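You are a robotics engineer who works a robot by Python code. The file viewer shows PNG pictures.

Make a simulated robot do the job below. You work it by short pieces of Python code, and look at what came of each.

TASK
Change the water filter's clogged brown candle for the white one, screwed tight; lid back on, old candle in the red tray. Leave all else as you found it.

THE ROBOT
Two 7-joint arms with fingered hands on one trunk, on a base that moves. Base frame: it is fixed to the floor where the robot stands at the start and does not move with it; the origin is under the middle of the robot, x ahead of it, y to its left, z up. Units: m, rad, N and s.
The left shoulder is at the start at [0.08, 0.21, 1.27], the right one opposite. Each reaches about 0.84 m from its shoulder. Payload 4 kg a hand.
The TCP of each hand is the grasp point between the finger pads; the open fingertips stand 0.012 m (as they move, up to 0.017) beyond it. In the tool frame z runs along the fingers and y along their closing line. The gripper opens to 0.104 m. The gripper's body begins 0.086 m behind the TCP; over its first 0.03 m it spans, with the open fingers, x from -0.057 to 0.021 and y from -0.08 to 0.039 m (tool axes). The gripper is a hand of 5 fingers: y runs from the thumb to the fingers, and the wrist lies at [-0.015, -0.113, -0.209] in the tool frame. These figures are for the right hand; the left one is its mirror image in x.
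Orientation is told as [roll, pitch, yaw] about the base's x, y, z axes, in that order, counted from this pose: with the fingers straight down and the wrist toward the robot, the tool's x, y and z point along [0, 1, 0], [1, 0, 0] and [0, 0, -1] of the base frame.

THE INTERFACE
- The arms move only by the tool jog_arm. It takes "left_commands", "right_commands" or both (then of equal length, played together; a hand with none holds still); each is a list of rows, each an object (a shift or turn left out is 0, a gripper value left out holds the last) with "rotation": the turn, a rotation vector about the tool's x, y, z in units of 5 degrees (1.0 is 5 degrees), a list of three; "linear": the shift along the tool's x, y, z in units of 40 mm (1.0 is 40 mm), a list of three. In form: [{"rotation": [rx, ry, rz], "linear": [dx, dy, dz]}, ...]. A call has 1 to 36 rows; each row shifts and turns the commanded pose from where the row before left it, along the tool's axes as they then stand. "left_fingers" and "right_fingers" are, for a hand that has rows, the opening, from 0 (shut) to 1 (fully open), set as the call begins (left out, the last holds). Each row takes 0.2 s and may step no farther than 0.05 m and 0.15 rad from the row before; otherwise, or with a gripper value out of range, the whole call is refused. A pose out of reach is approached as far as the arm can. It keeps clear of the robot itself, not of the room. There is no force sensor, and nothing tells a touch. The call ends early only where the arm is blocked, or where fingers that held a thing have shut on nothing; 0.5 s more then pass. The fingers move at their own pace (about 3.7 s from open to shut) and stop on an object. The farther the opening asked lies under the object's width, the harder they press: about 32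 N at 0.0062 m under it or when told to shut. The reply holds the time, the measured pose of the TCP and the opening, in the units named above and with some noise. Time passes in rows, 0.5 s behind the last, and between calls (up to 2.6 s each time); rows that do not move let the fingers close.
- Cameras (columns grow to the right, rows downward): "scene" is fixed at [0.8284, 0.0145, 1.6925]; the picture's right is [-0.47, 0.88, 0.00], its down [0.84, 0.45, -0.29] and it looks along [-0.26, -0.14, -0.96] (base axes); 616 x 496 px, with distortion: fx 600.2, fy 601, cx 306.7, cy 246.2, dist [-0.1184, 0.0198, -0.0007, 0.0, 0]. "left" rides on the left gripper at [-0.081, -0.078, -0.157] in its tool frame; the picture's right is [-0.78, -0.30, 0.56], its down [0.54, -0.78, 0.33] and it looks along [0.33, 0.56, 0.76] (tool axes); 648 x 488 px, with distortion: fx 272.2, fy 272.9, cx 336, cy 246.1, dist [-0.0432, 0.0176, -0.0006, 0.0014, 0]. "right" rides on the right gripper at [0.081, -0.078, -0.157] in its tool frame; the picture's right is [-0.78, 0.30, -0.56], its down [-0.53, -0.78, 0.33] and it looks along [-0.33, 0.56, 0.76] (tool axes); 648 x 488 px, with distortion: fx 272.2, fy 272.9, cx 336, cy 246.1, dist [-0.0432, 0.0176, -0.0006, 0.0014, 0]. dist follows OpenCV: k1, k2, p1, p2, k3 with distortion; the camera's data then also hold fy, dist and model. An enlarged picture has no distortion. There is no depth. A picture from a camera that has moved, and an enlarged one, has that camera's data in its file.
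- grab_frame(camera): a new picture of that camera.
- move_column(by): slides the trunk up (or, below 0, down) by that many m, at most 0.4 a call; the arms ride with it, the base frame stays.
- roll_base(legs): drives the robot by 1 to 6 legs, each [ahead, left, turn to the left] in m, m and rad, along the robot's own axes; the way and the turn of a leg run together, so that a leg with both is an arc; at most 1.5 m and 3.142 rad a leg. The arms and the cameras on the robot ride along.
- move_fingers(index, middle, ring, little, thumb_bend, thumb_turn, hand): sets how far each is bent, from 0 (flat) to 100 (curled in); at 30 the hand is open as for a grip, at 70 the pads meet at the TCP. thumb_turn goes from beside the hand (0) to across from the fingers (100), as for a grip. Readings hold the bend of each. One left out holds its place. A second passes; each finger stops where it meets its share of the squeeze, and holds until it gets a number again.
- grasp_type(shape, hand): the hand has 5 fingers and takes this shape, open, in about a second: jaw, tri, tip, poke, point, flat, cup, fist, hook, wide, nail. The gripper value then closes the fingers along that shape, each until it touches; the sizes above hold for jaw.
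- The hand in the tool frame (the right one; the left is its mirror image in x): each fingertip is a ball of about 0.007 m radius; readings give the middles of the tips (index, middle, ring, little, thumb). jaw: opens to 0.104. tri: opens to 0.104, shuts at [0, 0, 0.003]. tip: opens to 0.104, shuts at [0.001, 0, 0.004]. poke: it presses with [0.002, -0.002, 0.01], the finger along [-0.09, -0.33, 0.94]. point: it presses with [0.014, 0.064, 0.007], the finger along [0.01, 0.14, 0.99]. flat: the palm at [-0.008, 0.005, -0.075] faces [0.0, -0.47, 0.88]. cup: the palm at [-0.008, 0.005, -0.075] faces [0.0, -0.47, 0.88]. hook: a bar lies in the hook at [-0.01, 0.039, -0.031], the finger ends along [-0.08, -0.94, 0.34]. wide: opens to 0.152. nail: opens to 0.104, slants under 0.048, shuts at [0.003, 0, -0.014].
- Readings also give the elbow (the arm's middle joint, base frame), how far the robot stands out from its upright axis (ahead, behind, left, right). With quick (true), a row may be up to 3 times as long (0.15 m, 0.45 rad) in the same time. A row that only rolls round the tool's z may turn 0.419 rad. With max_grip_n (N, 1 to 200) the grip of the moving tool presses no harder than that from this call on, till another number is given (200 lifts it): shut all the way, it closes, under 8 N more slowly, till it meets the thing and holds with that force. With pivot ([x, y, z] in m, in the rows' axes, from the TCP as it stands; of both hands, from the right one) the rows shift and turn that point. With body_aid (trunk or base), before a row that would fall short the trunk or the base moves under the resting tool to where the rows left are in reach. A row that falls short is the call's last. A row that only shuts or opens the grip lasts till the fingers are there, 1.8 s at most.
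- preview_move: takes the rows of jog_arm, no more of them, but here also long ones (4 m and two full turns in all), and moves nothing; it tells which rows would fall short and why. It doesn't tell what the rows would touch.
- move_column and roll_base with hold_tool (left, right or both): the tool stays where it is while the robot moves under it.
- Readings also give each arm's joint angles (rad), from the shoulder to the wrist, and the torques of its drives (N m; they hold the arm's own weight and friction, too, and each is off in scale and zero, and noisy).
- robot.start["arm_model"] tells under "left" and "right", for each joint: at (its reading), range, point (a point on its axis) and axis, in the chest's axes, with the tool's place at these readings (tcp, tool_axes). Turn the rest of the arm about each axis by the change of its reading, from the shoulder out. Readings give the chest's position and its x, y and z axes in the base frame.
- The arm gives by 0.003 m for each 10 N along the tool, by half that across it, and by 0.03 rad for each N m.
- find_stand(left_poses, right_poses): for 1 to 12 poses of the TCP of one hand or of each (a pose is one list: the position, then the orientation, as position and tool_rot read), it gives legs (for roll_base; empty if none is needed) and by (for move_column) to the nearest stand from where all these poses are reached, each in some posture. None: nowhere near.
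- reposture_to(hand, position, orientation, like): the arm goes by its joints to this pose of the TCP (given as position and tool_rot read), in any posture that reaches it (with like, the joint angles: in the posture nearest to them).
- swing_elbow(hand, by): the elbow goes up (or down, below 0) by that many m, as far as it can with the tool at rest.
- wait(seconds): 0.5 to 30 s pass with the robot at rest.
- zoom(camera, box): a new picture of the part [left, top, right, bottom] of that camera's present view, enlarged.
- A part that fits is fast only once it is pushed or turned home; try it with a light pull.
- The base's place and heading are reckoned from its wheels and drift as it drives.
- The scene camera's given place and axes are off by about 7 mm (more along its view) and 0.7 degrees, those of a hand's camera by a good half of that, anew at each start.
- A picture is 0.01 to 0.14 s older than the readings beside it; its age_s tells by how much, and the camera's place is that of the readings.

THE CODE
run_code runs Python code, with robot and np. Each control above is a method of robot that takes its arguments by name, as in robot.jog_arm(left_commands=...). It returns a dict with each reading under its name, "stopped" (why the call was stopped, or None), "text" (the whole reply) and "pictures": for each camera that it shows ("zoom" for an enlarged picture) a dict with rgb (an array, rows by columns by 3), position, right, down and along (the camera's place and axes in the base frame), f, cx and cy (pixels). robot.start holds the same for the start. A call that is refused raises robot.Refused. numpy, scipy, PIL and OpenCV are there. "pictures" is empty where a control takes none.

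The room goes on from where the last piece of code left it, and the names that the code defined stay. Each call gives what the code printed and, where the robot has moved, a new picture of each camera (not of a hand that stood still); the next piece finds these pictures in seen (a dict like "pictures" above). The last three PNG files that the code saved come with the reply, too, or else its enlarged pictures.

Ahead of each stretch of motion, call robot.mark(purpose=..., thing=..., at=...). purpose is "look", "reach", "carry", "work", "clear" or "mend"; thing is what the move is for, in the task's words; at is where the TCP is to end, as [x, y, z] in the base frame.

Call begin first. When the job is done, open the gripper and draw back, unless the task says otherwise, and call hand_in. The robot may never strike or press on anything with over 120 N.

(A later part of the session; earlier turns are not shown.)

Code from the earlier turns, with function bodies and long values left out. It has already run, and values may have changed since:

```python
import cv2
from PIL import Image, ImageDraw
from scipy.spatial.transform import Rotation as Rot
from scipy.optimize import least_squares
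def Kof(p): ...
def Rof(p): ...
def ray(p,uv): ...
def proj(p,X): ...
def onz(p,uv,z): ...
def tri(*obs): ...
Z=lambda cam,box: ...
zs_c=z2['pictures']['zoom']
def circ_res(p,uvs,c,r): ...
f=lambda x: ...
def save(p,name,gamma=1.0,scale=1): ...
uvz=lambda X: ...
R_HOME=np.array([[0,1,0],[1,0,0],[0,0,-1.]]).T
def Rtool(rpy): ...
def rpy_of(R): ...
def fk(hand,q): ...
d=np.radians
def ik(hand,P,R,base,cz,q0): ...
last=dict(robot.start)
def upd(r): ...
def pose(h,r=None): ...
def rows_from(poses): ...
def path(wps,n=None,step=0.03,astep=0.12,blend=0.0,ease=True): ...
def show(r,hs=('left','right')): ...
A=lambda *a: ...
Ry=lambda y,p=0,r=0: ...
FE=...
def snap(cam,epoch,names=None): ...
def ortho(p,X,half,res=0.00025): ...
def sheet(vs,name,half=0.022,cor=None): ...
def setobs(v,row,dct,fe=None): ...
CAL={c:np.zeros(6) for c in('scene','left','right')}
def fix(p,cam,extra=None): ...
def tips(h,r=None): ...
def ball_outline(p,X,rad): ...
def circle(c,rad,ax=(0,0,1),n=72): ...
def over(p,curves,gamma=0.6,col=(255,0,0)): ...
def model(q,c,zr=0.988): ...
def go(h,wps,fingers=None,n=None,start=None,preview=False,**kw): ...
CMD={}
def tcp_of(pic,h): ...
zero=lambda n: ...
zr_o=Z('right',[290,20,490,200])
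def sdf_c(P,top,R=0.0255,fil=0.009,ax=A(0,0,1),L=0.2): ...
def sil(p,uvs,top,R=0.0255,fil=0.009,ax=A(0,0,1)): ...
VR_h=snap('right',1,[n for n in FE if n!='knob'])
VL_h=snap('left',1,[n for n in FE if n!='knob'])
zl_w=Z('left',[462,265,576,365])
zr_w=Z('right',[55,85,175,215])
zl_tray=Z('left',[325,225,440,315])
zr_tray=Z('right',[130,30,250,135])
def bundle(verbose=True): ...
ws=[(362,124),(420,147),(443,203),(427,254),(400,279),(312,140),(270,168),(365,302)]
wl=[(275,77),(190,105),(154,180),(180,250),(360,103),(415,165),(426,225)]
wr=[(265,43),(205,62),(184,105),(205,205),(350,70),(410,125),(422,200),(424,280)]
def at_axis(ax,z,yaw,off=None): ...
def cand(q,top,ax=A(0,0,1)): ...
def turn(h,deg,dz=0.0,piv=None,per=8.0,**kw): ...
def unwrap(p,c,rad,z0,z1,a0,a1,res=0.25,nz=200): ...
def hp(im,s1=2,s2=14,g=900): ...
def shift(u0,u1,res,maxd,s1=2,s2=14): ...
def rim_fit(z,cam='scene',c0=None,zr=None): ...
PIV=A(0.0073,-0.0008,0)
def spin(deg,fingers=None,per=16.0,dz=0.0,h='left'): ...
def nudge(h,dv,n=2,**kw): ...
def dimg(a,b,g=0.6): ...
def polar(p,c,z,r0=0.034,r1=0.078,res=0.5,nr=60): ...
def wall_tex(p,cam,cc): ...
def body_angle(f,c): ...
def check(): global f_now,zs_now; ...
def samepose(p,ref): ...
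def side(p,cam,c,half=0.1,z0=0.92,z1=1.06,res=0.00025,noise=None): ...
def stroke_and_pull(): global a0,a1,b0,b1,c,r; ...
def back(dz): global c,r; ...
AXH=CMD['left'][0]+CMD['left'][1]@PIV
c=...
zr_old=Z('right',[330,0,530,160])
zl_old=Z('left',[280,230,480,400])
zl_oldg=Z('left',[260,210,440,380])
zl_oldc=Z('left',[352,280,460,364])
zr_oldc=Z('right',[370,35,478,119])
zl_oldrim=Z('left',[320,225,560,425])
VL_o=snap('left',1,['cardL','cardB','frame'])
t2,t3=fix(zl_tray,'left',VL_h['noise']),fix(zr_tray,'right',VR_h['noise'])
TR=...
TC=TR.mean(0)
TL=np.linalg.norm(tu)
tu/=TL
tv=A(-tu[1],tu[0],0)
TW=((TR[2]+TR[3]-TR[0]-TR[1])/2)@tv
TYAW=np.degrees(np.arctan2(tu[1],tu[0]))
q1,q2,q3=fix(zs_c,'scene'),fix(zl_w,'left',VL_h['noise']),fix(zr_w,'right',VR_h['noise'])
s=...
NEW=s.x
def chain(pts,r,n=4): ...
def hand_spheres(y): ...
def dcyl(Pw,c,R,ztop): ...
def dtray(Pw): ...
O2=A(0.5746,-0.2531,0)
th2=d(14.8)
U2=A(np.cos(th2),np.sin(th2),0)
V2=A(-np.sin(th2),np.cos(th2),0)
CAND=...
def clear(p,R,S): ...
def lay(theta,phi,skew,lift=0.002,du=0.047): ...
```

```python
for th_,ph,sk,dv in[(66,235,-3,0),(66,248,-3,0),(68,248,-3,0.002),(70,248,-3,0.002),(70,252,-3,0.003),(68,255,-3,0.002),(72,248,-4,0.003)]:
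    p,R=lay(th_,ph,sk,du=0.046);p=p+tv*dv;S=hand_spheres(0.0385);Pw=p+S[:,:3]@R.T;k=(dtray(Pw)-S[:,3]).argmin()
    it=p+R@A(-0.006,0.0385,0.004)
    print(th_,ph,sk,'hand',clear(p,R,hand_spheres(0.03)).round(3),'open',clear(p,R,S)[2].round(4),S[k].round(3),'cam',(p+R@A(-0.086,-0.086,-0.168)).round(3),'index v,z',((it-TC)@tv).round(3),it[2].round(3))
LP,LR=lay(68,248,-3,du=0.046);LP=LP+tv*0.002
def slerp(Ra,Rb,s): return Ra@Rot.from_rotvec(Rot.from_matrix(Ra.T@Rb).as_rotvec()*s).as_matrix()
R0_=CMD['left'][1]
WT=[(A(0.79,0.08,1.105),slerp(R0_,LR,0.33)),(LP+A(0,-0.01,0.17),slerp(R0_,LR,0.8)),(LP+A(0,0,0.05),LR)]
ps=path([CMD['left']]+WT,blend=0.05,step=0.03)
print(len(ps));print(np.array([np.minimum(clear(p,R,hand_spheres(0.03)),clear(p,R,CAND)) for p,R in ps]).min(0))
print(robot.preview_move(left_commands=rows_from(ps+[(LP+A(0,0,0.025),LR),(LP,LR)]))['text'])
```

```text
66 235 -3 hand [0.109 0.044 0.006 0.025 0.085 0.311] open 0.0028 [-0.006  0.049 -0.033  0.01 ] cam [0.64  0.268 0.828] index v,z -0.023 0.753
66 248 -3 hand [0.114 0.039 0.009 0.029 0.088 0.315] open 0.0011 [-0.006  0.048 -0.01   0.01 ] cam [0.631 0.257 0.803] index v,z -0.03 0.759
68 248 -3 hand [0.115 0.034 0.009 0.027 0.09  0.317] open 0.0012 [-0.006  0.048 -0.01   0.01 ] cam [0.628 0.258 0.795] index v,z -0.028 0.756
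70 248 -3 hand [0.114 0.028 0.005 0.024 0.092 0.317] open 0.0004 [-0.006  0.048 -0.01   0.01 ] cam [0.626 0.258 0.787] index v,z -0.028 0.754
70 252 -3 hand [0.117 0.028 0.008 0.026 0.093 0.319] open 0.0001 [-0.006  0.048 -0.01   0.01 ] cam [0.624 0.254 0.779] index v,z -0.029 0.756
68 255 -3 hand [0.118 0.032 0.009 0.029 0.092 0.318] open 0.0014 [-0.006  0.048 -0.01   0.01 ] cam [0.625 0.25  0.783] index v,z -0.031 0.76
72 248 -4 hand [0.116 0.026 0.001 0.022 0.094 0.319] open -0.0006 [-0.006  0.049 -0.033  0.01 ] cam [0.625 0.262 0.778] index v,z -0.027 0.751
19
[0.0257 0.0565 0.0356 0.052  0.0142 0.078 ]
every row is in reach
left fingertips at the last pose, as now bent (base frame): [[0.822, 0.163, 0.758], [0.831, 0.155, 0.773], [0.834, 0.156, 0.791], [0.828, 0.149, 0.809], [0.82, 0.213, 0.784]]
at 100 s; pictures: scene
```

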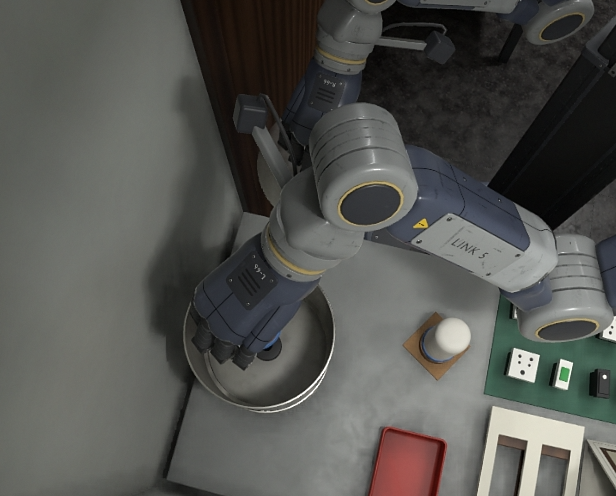

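```python
robot.mark(purpose='carry',thing='old brown candle',at=LP.tolist())
r=go('left',WT,start=CMD['left'],blend=0.05,step=0.03);print(r['left_fingertips'],WT[-1][0])
p,R=pose('left')
zs=Z('scene',[350,290,616,496]);zr=Z('right',[0,0,260,200]);zl=Z('left',[260,210,440,380])
S=hand_spheres(0.03)
ims=[]
for z,cam in((zs,'scene'),(zr,'right')):
    q=fix(z,cam);ims.append(cv2.resize(over(q,[proj(q,p+CAND@R.T)]+[ball_outline(q,p+R@s_[:3],s_[3]) for s_ in S[-3:]]),(648,500)))
Image.fromarray(np.hstack(ims)).save('a.png');Image.fromarray(dimg(zl_oldg,zl)).save('b.png')
zs_hole=Z('scene',[212,300,316,390]);save(zs_hole,'c.png',0.6);c=check()
```

```text
t 105.1 stopped None
left [0.8181, 0.1833, 0.8254] [ 66.2  20.1 -86.4] open 0.0346 bend [55.0, 53.0, 59.0, 60.0, 55.0, 100.0]
   q [-0.112, -0.257, -0.096, 1.459, -0.201, -0.168, -1.436] tau [0.38, 5.19, 0.88, 8.2, -0.06, 2.15, -0.01] elbow [0.3795, 0.3867, 1.0466]
base [0.3247, 0.1699, -0.314] chest [0.3256, 0.1715, 1.3283]
[[-0.0068, 0.0259, 0.0039], [0.011, 0.0291, 0.0053], [0.0268, 0.0208, 0.0012], [0.0427, 0.0221, -0.0117], [0.0, -0.0303, 0.0025]] [0.8214 0.1853 0.8261]
rim [ 0.7675 -0.087   0.9871] 108 upper chamber (55.0, -6, 0.56)
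at 105 s; pictures: scene, left, a.png, b.png, c.png
```

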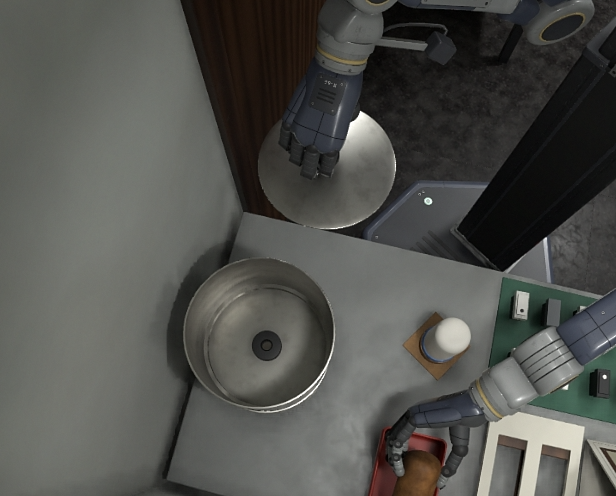

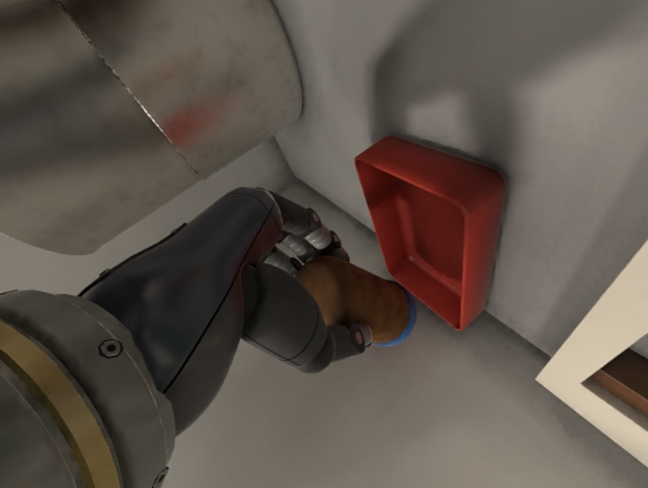

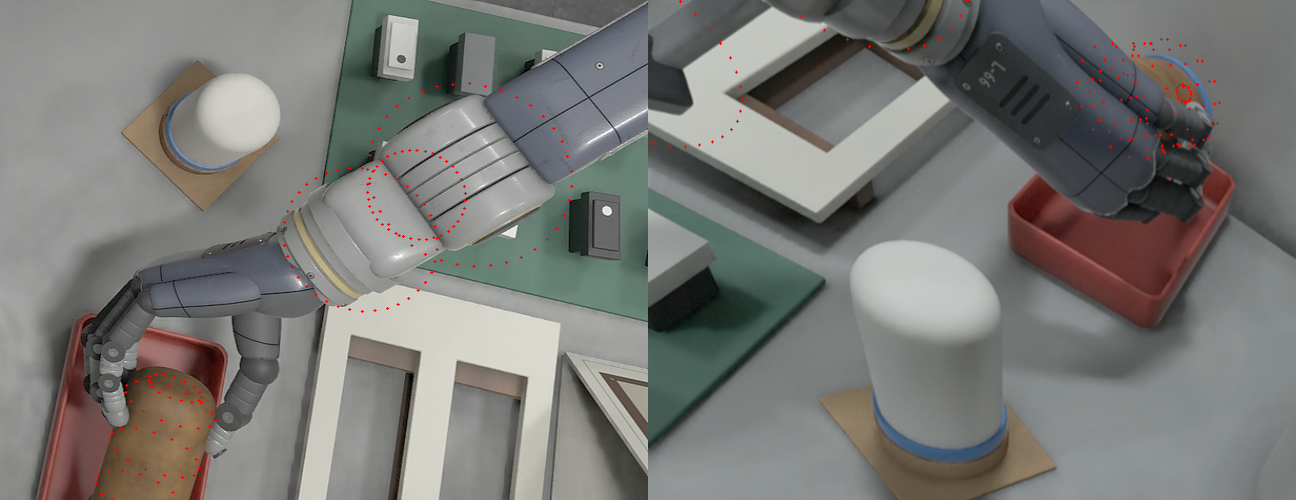

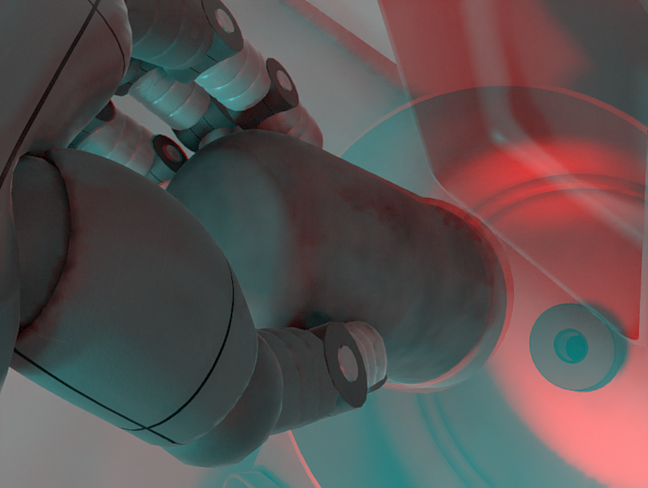

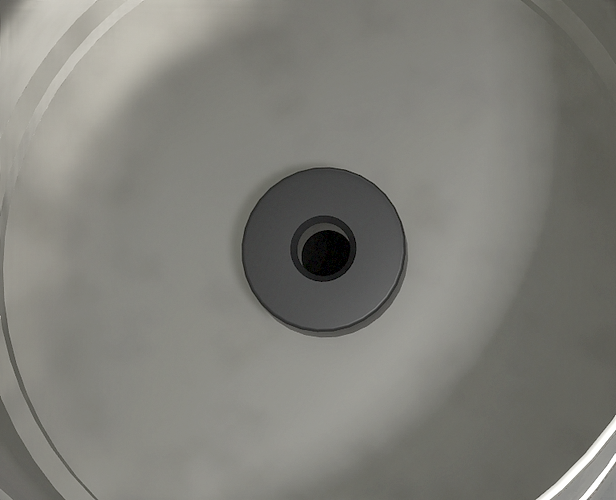

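```python
CMD['left']=(CMD['left'][0]+A(-0.002,-0.0012,-0.0008),CMD['left'][1])
robot.mark(purpose='carry',thing='old brown candle',at=LP.tolist())
r=go('left',[(LP+A(0,0,-0.001),LR)],start=CMD['left'],n=5);print(r['left_fingertips'])
z0=Z('left',[260,160,500,390]);z0r=Z('right',[0,0,260,200])
robot.mark(purpose='clear',thing='old brown candle',at=LP.tolist())
r=upd(robot.jog_arm(left_commands=zero(1),left_fingers=0.6));show(r,('left',));print(r['left_fingertips'])
z1=Z('left',[260,160,500,390]);z1r=Z('right',[0,0,260,200]);zs=Z('scene',[350,380,490,496])
Image.fromarray(np.vstack([np.hstack([over(z0,[]),over(z1,[])]),np.hstack([over(z0r,[]),over(z1r,[])])])).save('a.png');save(zs,'b.png',0.6)
```

```text
t 106.6 stopped None
left [0.8216, 0.1856, 0.7756] [ 66.5  20.1 -86.4] open 0.0346 bend [55.0, 53.0, 59.0, 60.0, 55.0, 100.0]
   q [0.0, -0.194, -0.166, 1.237, -0.255, -0.007, -1.41] tau [1.07, 4.21, 0.68, 6.85, -0.05, 2.07, 0.03] elbow [0.3948, 0.3722, 1.0396]
base [0.3247, 0.1699, -0.314] chest [0.3254, 0.1715, 1.3283]
[[-0.0068, 0.0259, 0.0039], [0.011, 0.0291, 0.0053], [0.0268, 0.0208, 0.0012], [0.0427, 0.0221, -0.0117], [0.0, -0.0303, 0.0025]]
t 107.9 stopped None
left [0.822, 0.1861, 0.7752] [ 66.6  20.1 -86.4] open 0.0614 bend [46.0, 46.0, 46.0, 46.0, 47.0, 99.0]
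   q [-0.007, -0.194, -0.159, 1.236, -0.253, -0.003, -1.41] tau [0.5, 3.22, 0.72, 5.94, 0.06, 1.49, 0.18] elbow [0.3905, 0.3754, 1.0414]
base [0.3248, 0.1699, -0.314] chest [0.3253, 0.1715, 1.3283]
[[-0.0062, 0.0382, 0.0034], [0.0109, 0.0391, 0.0039], [0.028, 0.0391, 0.0007], [0.042, 0.0408, -0.0119], [0.0001, -0.0404, 0.0026]]
at 108 s; pictures: scene, left, a.png, b.png
```

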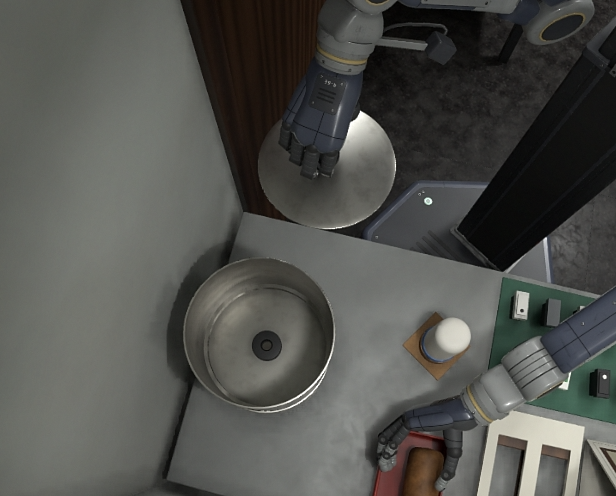

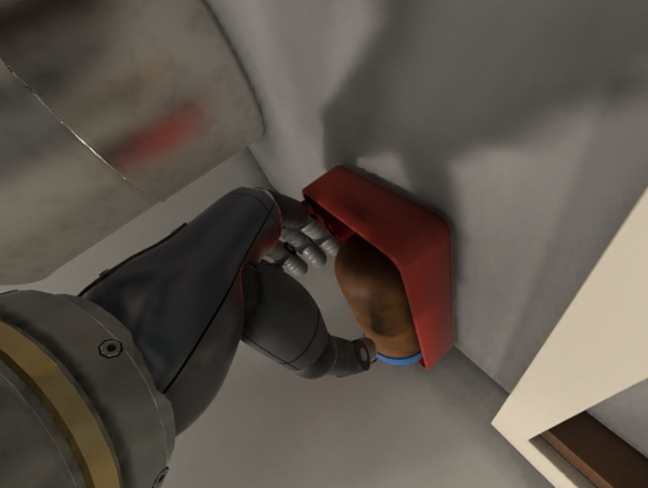

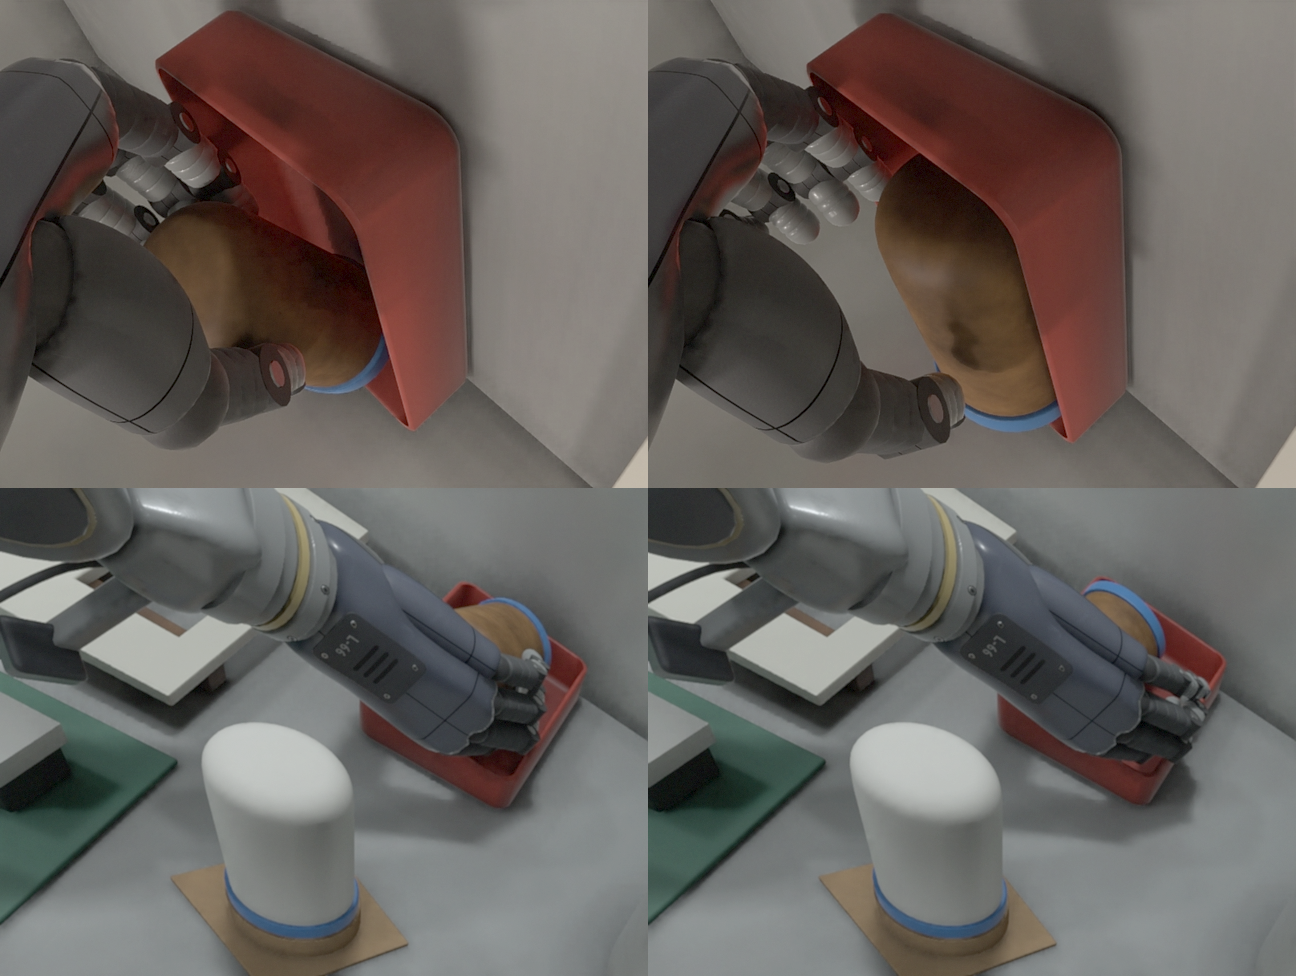

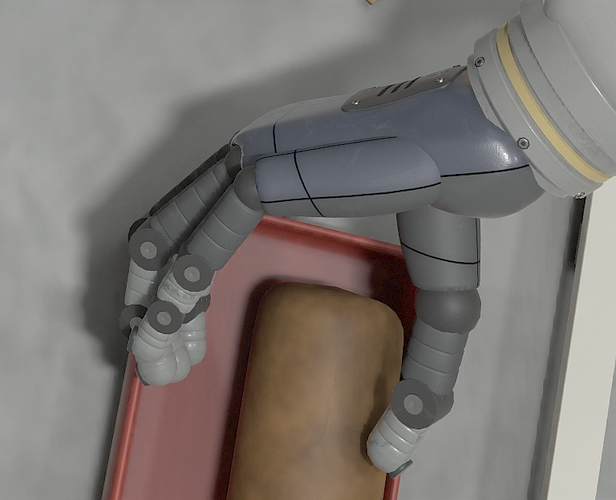

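```python
YN=-35;ZN=0.819
pg,Rg=at_axis(NEW,0.872,YN,PIV)
W1=[(LP+A(-0.004,0.002,0.06),LR),(A(0.73,0.165,0.90),slerp(LR,Rg,0.55)),(pg+A(0.005,0,0.025),Rg),(pg,Rg)]
ps=path([CMD['left']]+W1,blend=0.025,step=0.028)
print(len(ps));print(np.array([clear(p,R,hand_spheres(0.044)) for p,R in ps[1:]]).round(3))
pv=robot.preview_move(left_commands=rows_from(ps+[at_axis(NEW,ZN,YN,PIV),at_axis(NEW,0.95,YN,PIV),at_axis(A(0.66,0.09),1.1,-25,PIV),at_axis(AXH,1.11,2,PIV)]))['text'];print(pv)
```

```text
19
[[0.111 0.039 0.006 0.034 0.088 0.308]
 [0.111 0.053 0.033 0.061 0.09  0.309]
 [0.11  0.058 0.053 0.082 0.095 0.31 ]
 [0.108 0.052 0.065 0.095 0.108 0.31 ]
 [0.105 0.052 0.075 0.105 0.119 0.31 ]
 [0.103 0.059 0.085 0.116 0.126 0.31 ]
 [0.1   0.072 0.095 0.126 0.132 0.311]
 [0.098 0.087 0.106 0.137 0.138 0.313]
 [0.096 0.088 0.117 0.147 0.144 0.313]
 [0.095 0.084 0.127 0.156 0.151 0.313]
 [0.095 0.071 0.135 0.16  0.161 0.313]
 [0.095 0.057 0.14  0.161 0.174 0.313]
 [0.096 0.046 0.145 0.161 0.187 0.314]
 [0.099 0.04  0.15  0.16  0.201 0.316]
 [0.102 0.038 0.155 0.16  0.215 0.318]
 [0.107 0.037 0.158 0.159 0.228 0.32 ]
 [0.111 0.028 0.153 0.148 0.238 0.323]
 [0.112 0.017 0.145 0.135 0.241 0.323]]
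every row is in reach
left fingertips at the last pose, as now bent (base frame): [[0.81, -0.098, 1.106], [0.81, -0.081, 1.106], [0.809, -0.064, 1.11], [0.811, -0.05, 1.122], [0.731, -0.095, 1.107]]
at 108 s; pictures: scene
```

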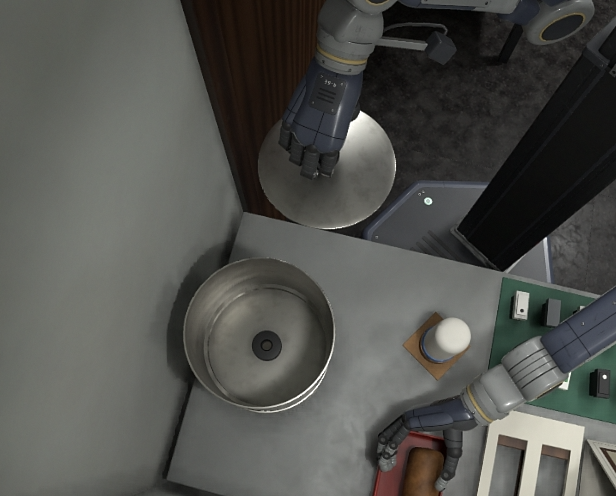

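```python
robot.mark(purpose='reach',thing='white candle',at=at_axis(NEW,ZN,YN,PIV)[0].tolist())
r=go('left',W1,start=CMD['left'],blend=0.025,step=0.028);print(pg)
VL_n=snap('left',1,[n for n in FE if n not in('knob','rim')])
za=Z('left',[290,240,440,370]);q=fix(za,'left');print(tcp_of(za,'left')[0])
def cand(q,top,ax=A(0,0,1)): return [proj(q,circle(top-ax*h,rad,ax,n=50)) for h,rad in((0.011,0.027),(0.0945,0.029),(0.1055,0.029))]
Image.fromarray(np.hstack([over(q,cand(q,NEW)),over(q,[])])).save('a.png');sheet([VL_n],'b.png')
```

```text
t 112.0 stopped None
left [0.6227, 0.1331, 0.871] [  0.2  -0.2 -34.7] open 0.0616 bend [46.0, 46.0, 46.0, 46.0, 47.0, 99.0]
   q [0.443, -0.689, -0.627, 1.993, -0.248, -0.778, -0.234] tau [0.09, -5.23, -0.59, 6.06, 0.22, 1.27, 0.06] elbow [0.2635, 0.3323, 1.1058]
base [0.3247, 0.1699, -0.314] chest [0.3251, 0.1706, 1.33]
[0.6225 0.134  0.872 ]
[0.6237 0.1341 0.8732]
at 112 s; pictures: scene, left, a.png, b.png
```

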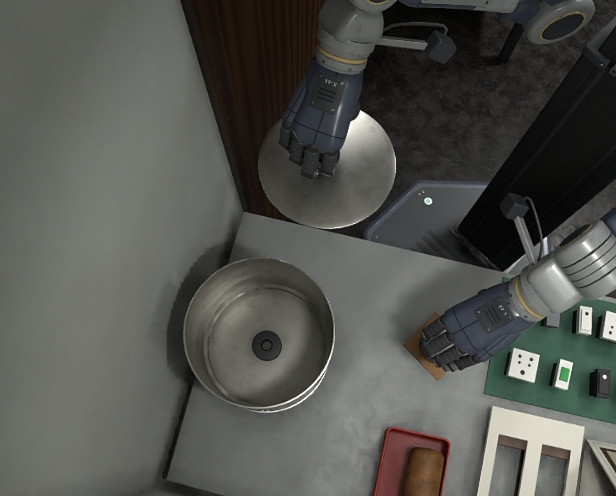

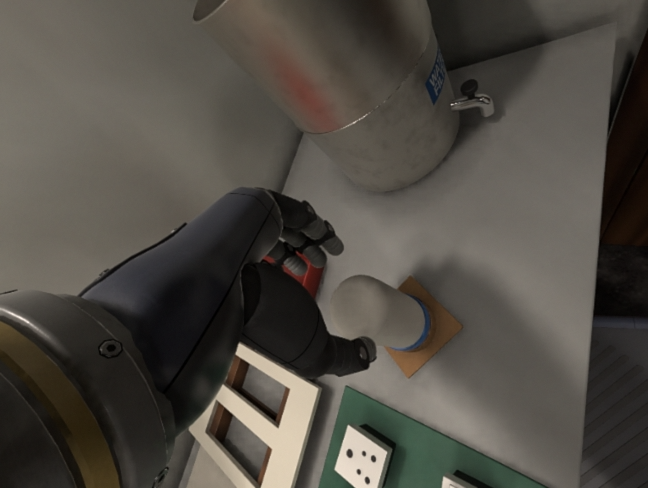

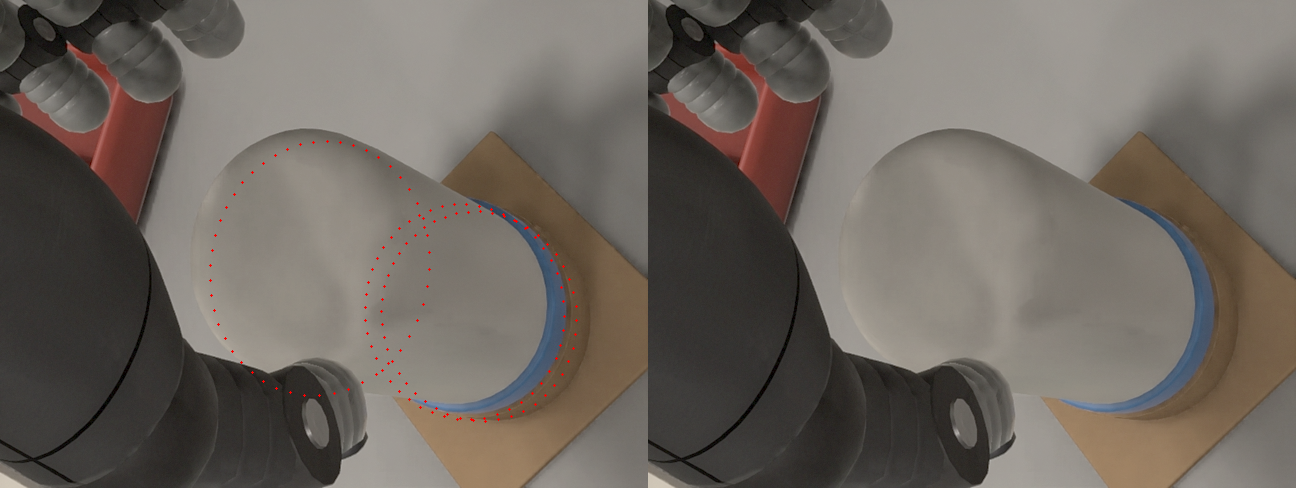

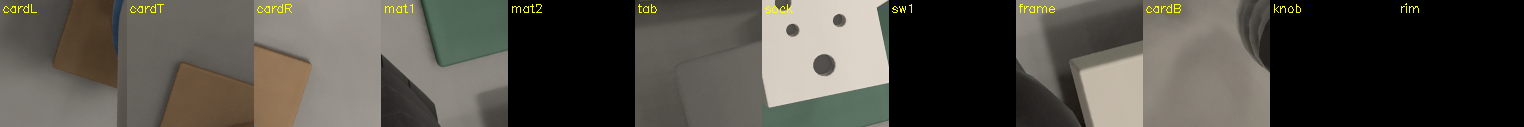

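```python
setobs(VL_n,0,dict(cardL=(53,66),cardT=(181,64),cardR=(311,65),mat1=(439,67),sock=(824,65),frame=(1078,68)))
P=bundle(False);print(CAL,P['rim'],P['cardT'])
def toolpic(p,h='left'):
    q=fix(p,h);pc,Rc=tcp_of(p,h);q=dict(q);q['position']=Rc.T@(q['position']-pc)
    for k in('right','down','along'):q[k]=Rc.T@q[k]
    return q
def circ3(q,uvs,cc,ax,rad):
    o=[]
    for uv in uvs:
        a,w=ray(q,uv);X=a+w*((cc-a)@ax)/(w@ax);o.append(np.linalg.norm(X-cc)-rad)
    return np.array(o)
def cres(q,D,base,ax,H=0.1075,fil=0.012):
    """base: centre of the collar's underside; ax: up along the candle"""
    return np.r_[sil(q,D.get('sil',[]),base+ax*H,0.027,fil,ax),circ3(q,D.get('bot',[]),base+ax*0.0005,ax,0.029),circ3(q,D.get('jun',[]),base+ax*0.012,ax,0.027)]
Dn=dict(sil=[(305,128),(245,148),(205,195),(192,255),(205,325),(240,365),(380,150),(450,189),(380,395)],bot=[(566,305),(552,250),(520,213),(550,368),(510,402),(465,413)],jun=[(547,305),(530,245),(530,365),(480,400)])
qn=toolpic(za)
s=least_squares(lambda x:cres(qn,Dn,x[:3],A(0,0,-1),x[3],x[4]),[0.007,0.001,0.135,0.107,0.012],x_scale=0.001,diff_step=1e-3);print('new in tool',s.x,(s.fun*1e3).round(1));sn=s.x
Do1=dict(bot=[(368,200),(350,115),(300,50),(240,15),(350,285),(300,350),(240,382),(190,390)],jun=[(331,190),(310,100),(260,40),(305,290),(250,345),(180,370)])
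Do2=dict(sil=np.array([(100,147),(40,160),(200,178),(300,232),(370,268)])/2)
s=least_squares(lambda x:np.r_[cres(toolpic(zl_oldc),Do1,x[:3],A(0,0,-1),sn[3],sn[4]),cres(toolpic(zl_oldrim),Do2,x[:3],A(0,0,-1),sn[3],sn[4])],[0.007,0.001,0.0825],x_scale=0.001,diff_step=1e-3);print('old in tool',s.x,(s.fun*1e3).round(1))
s=least_squares(lambda x:np.r_[cres(toolpic(zl_oldc),Do1,A(*x,0.0825),A(0,0,-1),sn[3],sn[4]),cres(toolpic(zl_oldrim),Do2,A(*x,0.0825),A(0,0,-1),sn[3],sn[4])],[0.007,0.001],x_scale=0.001,diff_step=1e-3);print('old in tool fixed z',s.x)
q3=fix(zr_w,'right',VR_h['noise']);Image.fromarray(side(zr_w,'right',NEW,half=0.05,z0=0.69,z1=0.88,res=0.0003,noise=VR_h['noise'])).save('a.png')
Dr=dict(sil=wr,jun=[(350,357),(290,345),(400,338),(245,312)],bot=[(350,376),(290,365),(405,358),(245,333)])
s=least_squares(lambda x:np.r_[cres(fix(za,'left',VL_n['noise']),Dn,x[:3],A(0,0,1),x[3],x[4]),cres(q3,Dr,x[:3],A(0,0,1),x[3],x[4]),cres(fix(zs_c,'scene'),dict(sil=ws),x[:3],A(0,0,1),x[3],x[4])],[0.626,0.14,0.737,0.107,0.012],x_scale=0.001,diff_step=1e-4);print('new world',s.x,(s.fun*1e3).round(1));NB=s.x
```

```text
{'scene': array([-0.0008,  0.006 , -0.004 , -0.0044, -0.0052, -0.0054]), 'left': array([-0.0003,  0.002 ,  0.0035,  0.0007, -0.0012,  0.0047]), 'right': array([ 0.0024, -0.0015,  0.0004,  0.0022, -0.0005,  0.0023])} [ 0.7682 -0.0892  0.988 ] [0.5769 0.1146 0.722 ]
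new in tool [ 0.0052 -0.0007  0.1282  0.1026  0.0108] [-0.3  0.1  0.2 -0.4  0.2  0.1 -0.2 -0.5 -0.1 -0.4  0.2  1.  -0.2 -0.5
  0.   0.1 -0.   0.6  0.2]
old in tool [0.0046 0.0001 0.0809] [-0.3 -0.1  0.1  1.1 -0.2 -0.3 -0.2  0.3  0.2  0.2  0.3  0.5  0.1  0.
 -0.3  0.  -0.5 -0.4 -0.1]
old in tool fixed z [0.005  0.0005]
new world [0.6264 0.1398 0.7427 0.1036 0.0132] [ 0.4  0.7  0.6 -0.1  0.5  0.3  0.3  0.  -0.1  0.2  0.8  1.5  0.2 -0.4
 -0.   0.7  0.6  1.   0.3  0.3  0.1 -0.2  0.3 -1.4 -1.  -0.2  0.2 -0.2
 -0.5 -0.8 -1.3  0.9  0.  -0.6 -0.9 -0.7  0.9  0.  -0.8 -0.5 -1.9 -0.6
  1.3]
at 112 s; pictures: a.png
```

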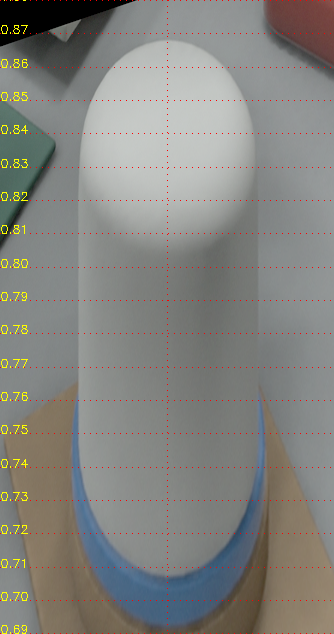

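```python
ZN=0.822
robot.mark(purpose='reach',thing='white candle',at=at_axis(NEW,ZN,YN,PIV)[0].tolist())
r=go('left',[at_axis(NEW,ZN,YN,PIV+A(0,0.0003,0))],start=CMD['left'],n=5,fingers=0.68)
zn0=Z('left',[260,210,440,380])
r=upd(robot.jog_arm(left_commands=zero(1),left_fingers=0.27));show(r,('left',));print(r['left_fingertips'])
zn1=Z('left',[260,210,440,380])
Image.fromarray(np.hstack([dimg(zn0,zn1),dimg(zl_oldg,zn1)])).save('a.png')
```

```text
t 113.5 stopped None
left [0.6217, 0.1346, 0.8217] [  0.2  -0.2 -34.8] open 0.0684 bend [43.0, 43.0, 43.0, 43.0, 44.0, 99.0]
   q [0.422, -0.646, -0.565, 1.822, -0.201, -0.634, -0.232] tau [0.85, -4.09, -1.0, 5.76, 0.04, 1.23, 0.14] elbow [0.2713, 0.3371, 1.0982]
base [0.3247, 0.1699, -0.314] chest [0.325, 0.1707, 1.33]
t 115.4 stopped None
left [0.6218, 0.1344, 0.8221] [  0.2  -0.2 -34.7] open 0.0366 bend [55.0, 52.0, 58.0, 59.0, 55.0, 100.0]
   q [0.422, -0.644, -0.567, 1.822, -0.201, -0.634, -0.232] tau [1.09, -3.53, -0.88, 4.99, 0.04, 1.08, 0.16] elbow [0.2713, 0.3371, 1.0982]
base [0.3247, 0.1699, -0.314] chest [0.3247, 0.1709, 1.3301]
[[-0.0069, 0.0275, 0.0041], [0.0107, 0.0309, 0.0038], [0.0274, 0.0226, -0.0001], [0.0417, 0.0241, -0.0121], [0.0, -0.0294, 0.0041]]
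at 115 s; pictures: scene, left, a.png
```

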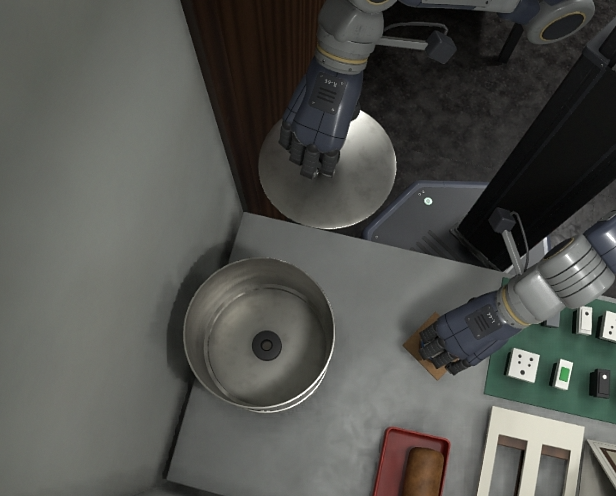

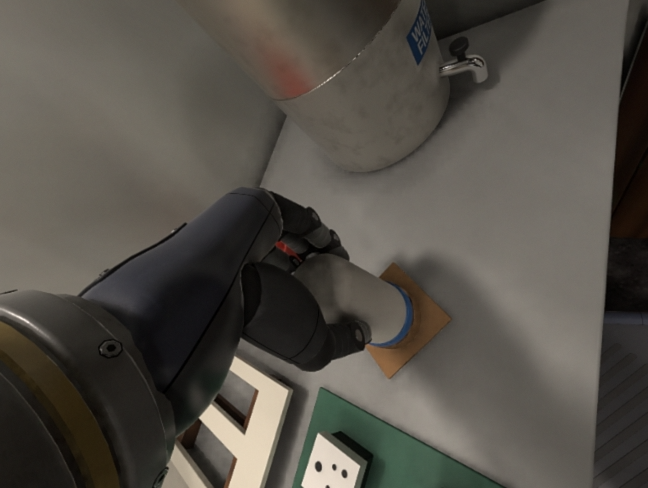

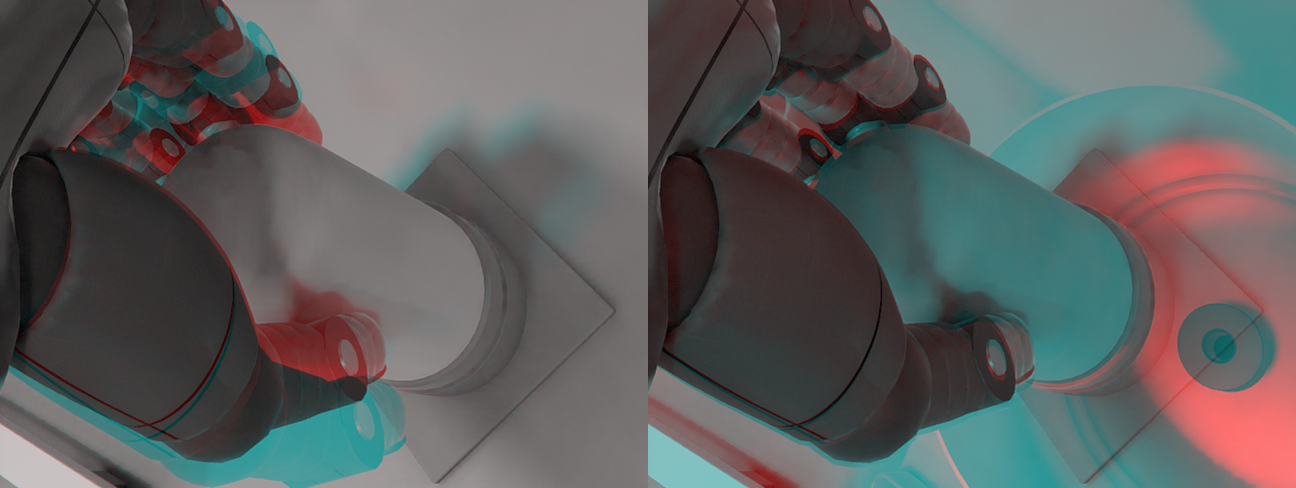

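```python
AXH=A(0.7688,-0.0868,0)
HOV=at_axis(AXH,1.11,0,PIV)
robot.mark(purpose='carry',thing='white candle',at=at_axis(AXH,0.944,0,PIV)[0].tolist())
k0=Z('right',[55,130,175,215])
r=nudge('left',(0,0,0.04),n=4)
k1=Z('right',[55,130,175,215]);Image.fromarray(dimg(k0,k1)).save('a.png')
def brown(p):
    x=p['rgb'].astype(float)[300:];m=(x[...,0]>1.5*x[...,2])&(x[...,0]>50);return np.argwhere(m).max(0)
print(brown(k0),brown(k1))
if np.abs(brown(k0)-brown(k1)).max()<8:
    W2=[at_axis(A(0.668,0.07),1.115,-22,PIV),HOV]
    ps=path([CMD['left']]+W2,blend=0.05,step=0.033);print(np.array([clear(p,R,CAND)[0] for p,R in ps]).round(3))
    pv=robot.preview_move(left_commands=rows_from(ps))['text'];print(pv)
    if pv.startswith('every'):
        r=go('left',W2,start=CMD['left'],blend=0.05,step=0.033);print(r['left_fingertips'],HOV[0])
        zl_ng=Z('left',[260,210,440,380]);zl_nc=Z('left',[352,280,460,364]);zr_nc=Z('right',[370,35,478,119]);zr_n=Z('right',[330,0,530,160]);zl_nrim=Z('left',[320,225,560,425])
        Image.fromarray(np.vstack([np.hstack([over(zl_nc,[]),over(zr_nc,[])]),np.hstack([over(zl_ng,[]),dimg(zl_oldg,zl_ng)])])).save('b.png')
        Image.fromarray(np.hstack([side(samepose(z,zr_o),'right',c,half=0.06,z0=1.0,z1=1.14) for z in(zr_old,zr_n)])).save('c.png')
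```

```text
t 116.4 stopped None
left [0.622, 0.1335, 0.8617] [  0.2  -0.2 -34.8] open 0.0363 bend [54.0, 52.0, 58.0, 59.0, 55.0, 100.0]
   q [0.429, -0.677, -0.614, 1.957, -0.244, -0.749, -0.22] tau [0.92, -3.75, -1.04, 6.63, 0.18, 1.47, 0.16] elbow [0.2672, 0.3352, 1.1053]
base [0.3248, 0.1699, -0.314] chest [0.3253, 0.1706, 1.33]
[[-0.0069, 0.0275, 0.0041], [0.0107, 0.0309, 0.0038], [0.0274, 0.0226, -0.0001], [0.0417, 0.0241, -0.0121], [0.0, -0.0294, 0.0041]]
[131 586] [130 586]
[0.147 0.142 0.132 0.122 0.112 0.102 0.093 0.083 0.073 0.062 0.048 0.03
 0.025 0.024 0.023 0.023]
every row is in reach
left fingertips at the last pose, as now bent (base frame): [[0.797, -0.1, 1.106], [0.801, -0.082, 1.106], [0.793, -0.065, 1.11], [0.794, -0.051, 1.122], [0.741, -0.095, 1.107]]
t 120.0 stopped None
left [0.7717, -0.0946, 1.1113] [ 0.  -0.2  0.1] open 0.0357 bend [54.0, 51.0, 57.0, 59.0, 55.0, 100.0]
   q [1.812, -1.15, -2.192, 1.241, -1.314, -1.422, 0.621] tau [0.47, -20.06, -3.47, 3.39, -0.49, 1.46, 0.08] elbow [0.4297, 0.0791, 1.1996]
base [0.3247, 0.1699, -0.314] chest [0.3269, 0.1693, 1.3297]
[[-0.0069, 0.0275, 0.0041], [0.0111, 0.0307, 0.0053], [0.0285, 0.0242, 0.0004], [0.0417, 0.0241, -0.0121], [0.0005, -0.0291, 0.0029]] [ 0.7696 -0.0941  1.11  ]
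at 120 s; pictures: scene, left, a.png, b.png, c.png
```

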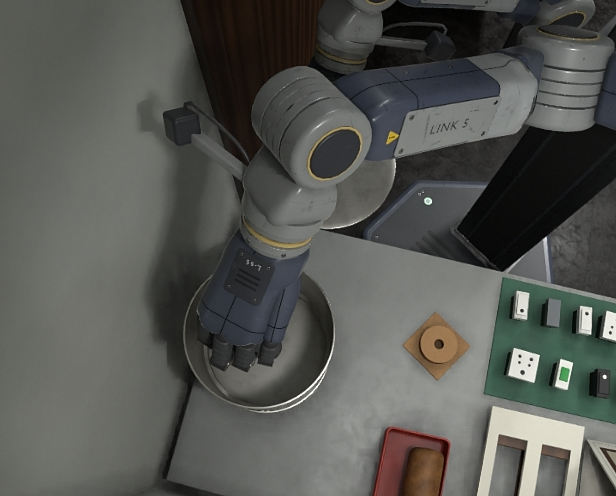

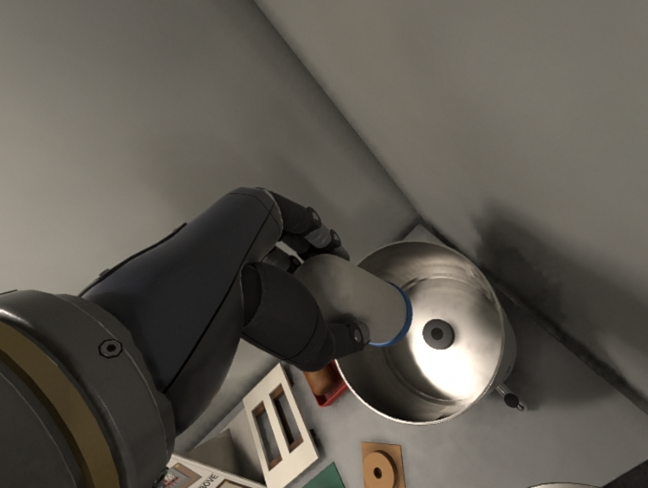

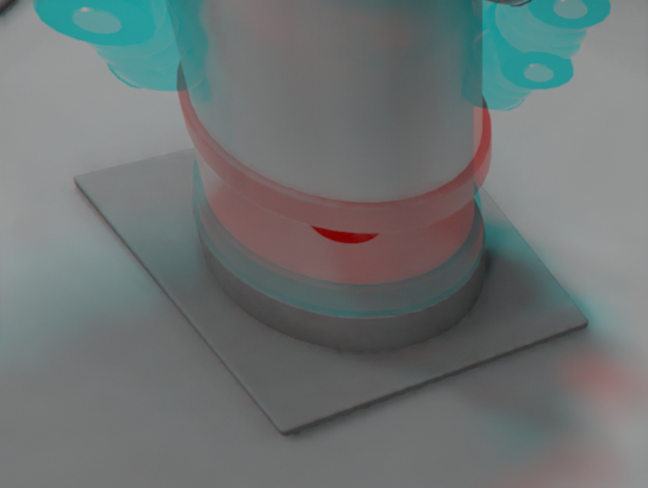

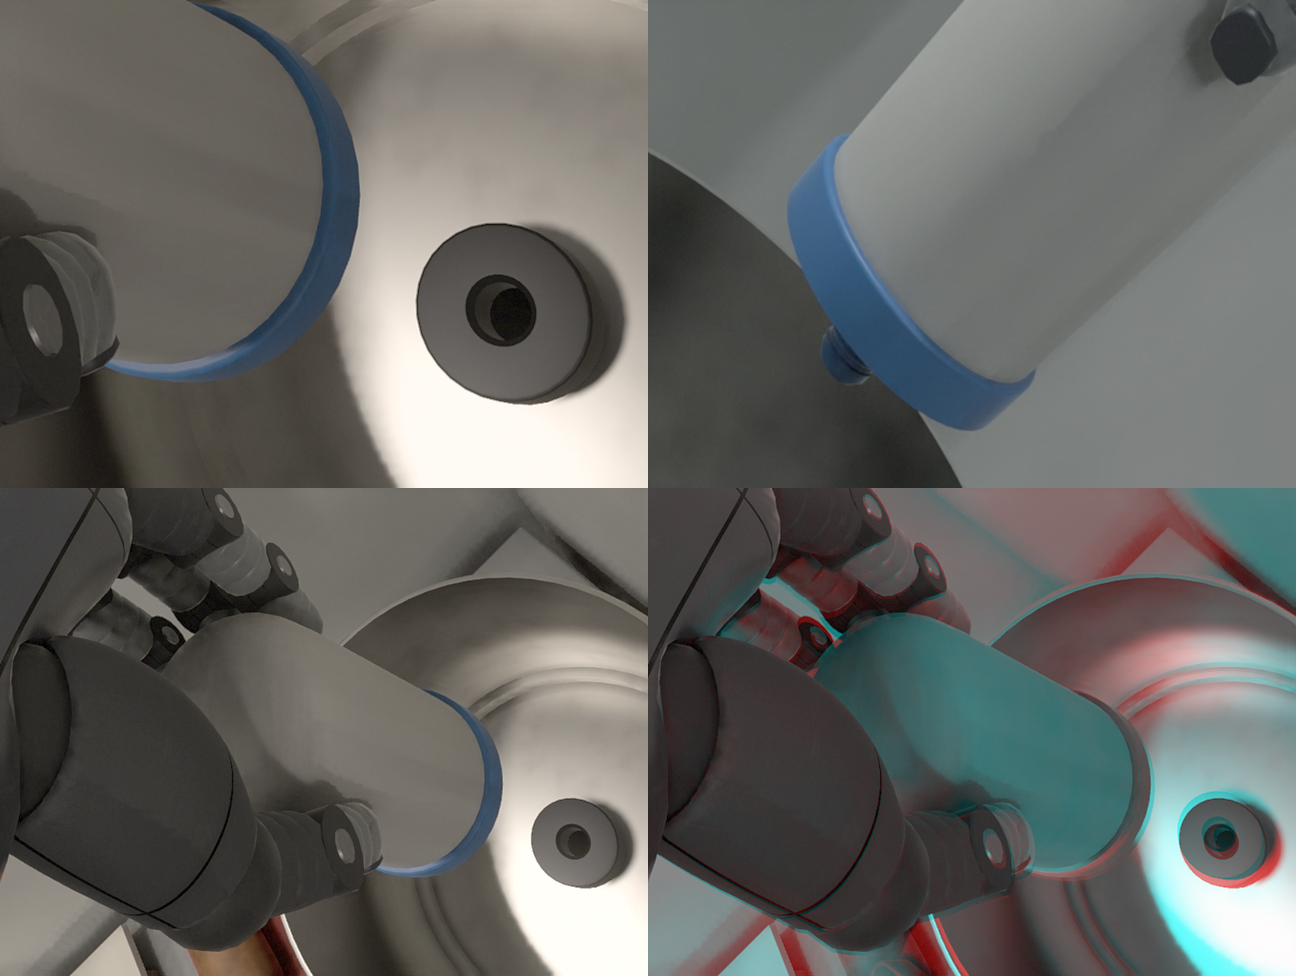

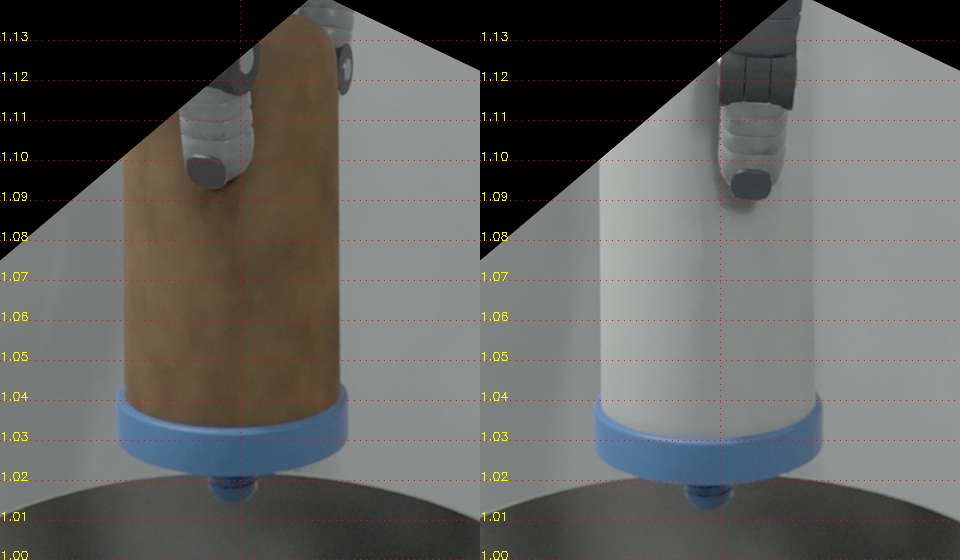

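```python
ps=[CMD['left']]+[at_axis(AXH,z,0,PIV) for z in(1.05,1.0,0.944)]+[at_axis(AXH,0.944,y,PIV) for y in np.arange(-15,-151,-15)]
print(robot.preview_move(left_commands=rows_from(ps))['text'])
Rb=Rot.from_euler('z',-0.314).as_matrix();PCH=A(0.3265,0.170,1.33)
def fkw(h,q):
    p,R,pts=fk(h,q);return Rb@p+PCH,Rb@R,pts@Rb.T+PCH
qa=np.array(last['left_joint angles']);print(fkw('left',qa)[0])
pr_,Rr_=pose('right');SR=hand_spheres(0.02);SR[:,0]*=-1;SRW=pr_+SR[:,:3]@Rr_.T
def sim(qa,qb,verbose=False):
    pa,pb=fkw('left',qa)[0],fkw('left',qb)[0];out=[]
    for s in np.linspace(0,1,21):
        p,R,pts=fkw('left',qa+(qb-qa)*s)
        t=np.clip((p-pa)@(pb-pa)/max(1e-9,(pb-pa)@(pb-pa)),0,1)
        cl=np.minimum(clear(p,R,hand_spheres(0.03)),clear(p,R,CAND))
        arm=np.array([pts[3]+(pts[5]-pts[3])*k for k in np.linspace(0,1,6)]+[p+R@A(-0.086,-0.086,-0.168)])
        dr=(np.linalg.norm(arm[:,None]-SRW[None],axis=2)-SR[:,3]).min()-0.05
        out.append([*p,np.linalg.norm(p-pa-(pb-pa)*t),min(pa[2],pb[2])-p[2],np.degrees(np.arccos(-R[2,2])),cl[0],cl[2],cl[4],cl[5],dr])
    out=np.array(out)
    if verbose: print(out.round(3))
    return np.r_[out[:,3:6].max(0),out[:,6:].min(0)]
print('dev, sink, tilt | filter, tray, back, side, right hand')
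for G,y in[((0.72,0.12,1.01),-20),((0.70,0.12,1.06),-20),((0.68,0.12,1.1),-20),((0.72,0.06,1.11),-20),((0.74,0.18,1.03),-20),((0.70,0.18,1.1),-20)]:
    for q1 in(-0.5,0.0):
        qb,e,pts=ik('left',A(*G),Ry(y),(0.3265,0.170,-0.314),1.33,A(q1,0.2,-0.55-q1,2.1,-0.3,-1.7,0.4))
        print(G,qb.round(2),round(e,4),sim(qa,qb).round(3))
```

```text
left hand would fall short: row 8, 9, 10, 11, 12, 13 (row 8: joint 1, 2 at its end (1 is at the shoulder); short by 0.002 m and 0.14 rad; another posture of the arm reaches the last pose; with body_aid the robot looks for a place from which the rows are in reach)
left fingertips at the last pose, as now bent (base frame): [[0.738, -0.088, 0.94], [0.744, -0.106, 0.939], [0.758, -0.117, 0.944], [0.765, -0.129, 0.956], [0.79, -0.066, 0.941]]
[ 0.7695 -0.0937  1.1117]
dev, sink, tilt | filter, tray, back, side, right hand
code62:17: RuntimeWarning: invalid value encountered in arccos
  out.append([*p,np.linalg.norm(p-pa-(pb-pa)*t),min(pa[2],pb[2])-p[2],np.degrees(np.arccos(-R[2,2])),cl[0],cl[2],cl[4],cl[5],dr])
(0.72, 0.12, 1.01) [-0.49  0.06 -0.04  2.13 -0.29 -1.6   0.4 ] 0.0 [ 0.271  0.184    nan -0.026  0.095  0.156  0.031 -0.058]
(0.72, 0.12, 1.01) [-0.    0.07 -0.55  2.13 -0.27 -1.61  0.43] 0.0 [ 0.222  0.157    nan -0.029  0.106  0.158  0.031 -0.052]
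(0.7, 0.12, 1.06) [-0.54  0.18 -0.07  2.23 -0.33 -1.84  0.39] 0.0 [ 0.274  0.213    nan -0.028  0.124  0.166  0.031 -0.052]
(0.7, 0.12, 1.06) [-0.08  0.21 -0.56  2.23 -0.26 -1.86  0.48] 0.0 [ 0.234  0.191    nan -0.022  0.128  0.173  0.031 -0.044]
(0.68, 0.12, 1.1) [-1.04  0.34  0.4   2.3  -0.52 -1.99  0.22] 0.0 [ 0.306  0.254    nan -0.024  0.155  0.147  0.031 -0.051]
(0.68, 0.12, 1.1) [-1.04  0.34  0.4   2.3  -0.52 -1.99  0.22] 0.0 [ 0.306  0.254    nan -0.024  0.155  0.147  0.031 -0.051]
(0.72, 0.06, 1.11) [-0.63  0.51 -0.06  2.04 -0.38 -1.99  0.39] 0.0 [ 0.347  0.276    nan -0.028  0.109  0.131  0.031 -0.055]
(0.72, 0.06, 1.11) [-0.63  0.51 -0.06  2.04 -0.38 -1.99  0.39] 0.0 [ 0.347  0.276    nan -0.028  0.109  0.131  0.031 -0.055]
(0.74, 0.18, 1.03) [-0.35  0.04  0.09  2.24 -0.14 -1.64  0.17] 0.0 [ 0.295  0.198    nan -0.027  0.111  0.124  0.031 -0.054]
(0.74, 0.18, 1.03) [ 0.14  0.04 -0.42  2.24 -0.13 -1.64  0.19] 0.0 [ 0.251  0.171    nan -0.031  0.108  0.124  0.031 -0.031]
(0.7, 0.18, 1.1) [-0.95  0.29  0.6   2.41 -0.36 -1.99  0.02] 0.0 [ 0.312  0.255    nan -0.026  0.166  0.128  0.031 -0.051]
(0.7, 0.18, 1.1) [-0.95  0.29  0.6   2.41 -0.36 -1.99  0.02] 0.0 [ 0.312  0.255    nan -0.026  0.166  0.128  0.031 -0.051]
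at 120 s; pictures: scene
```

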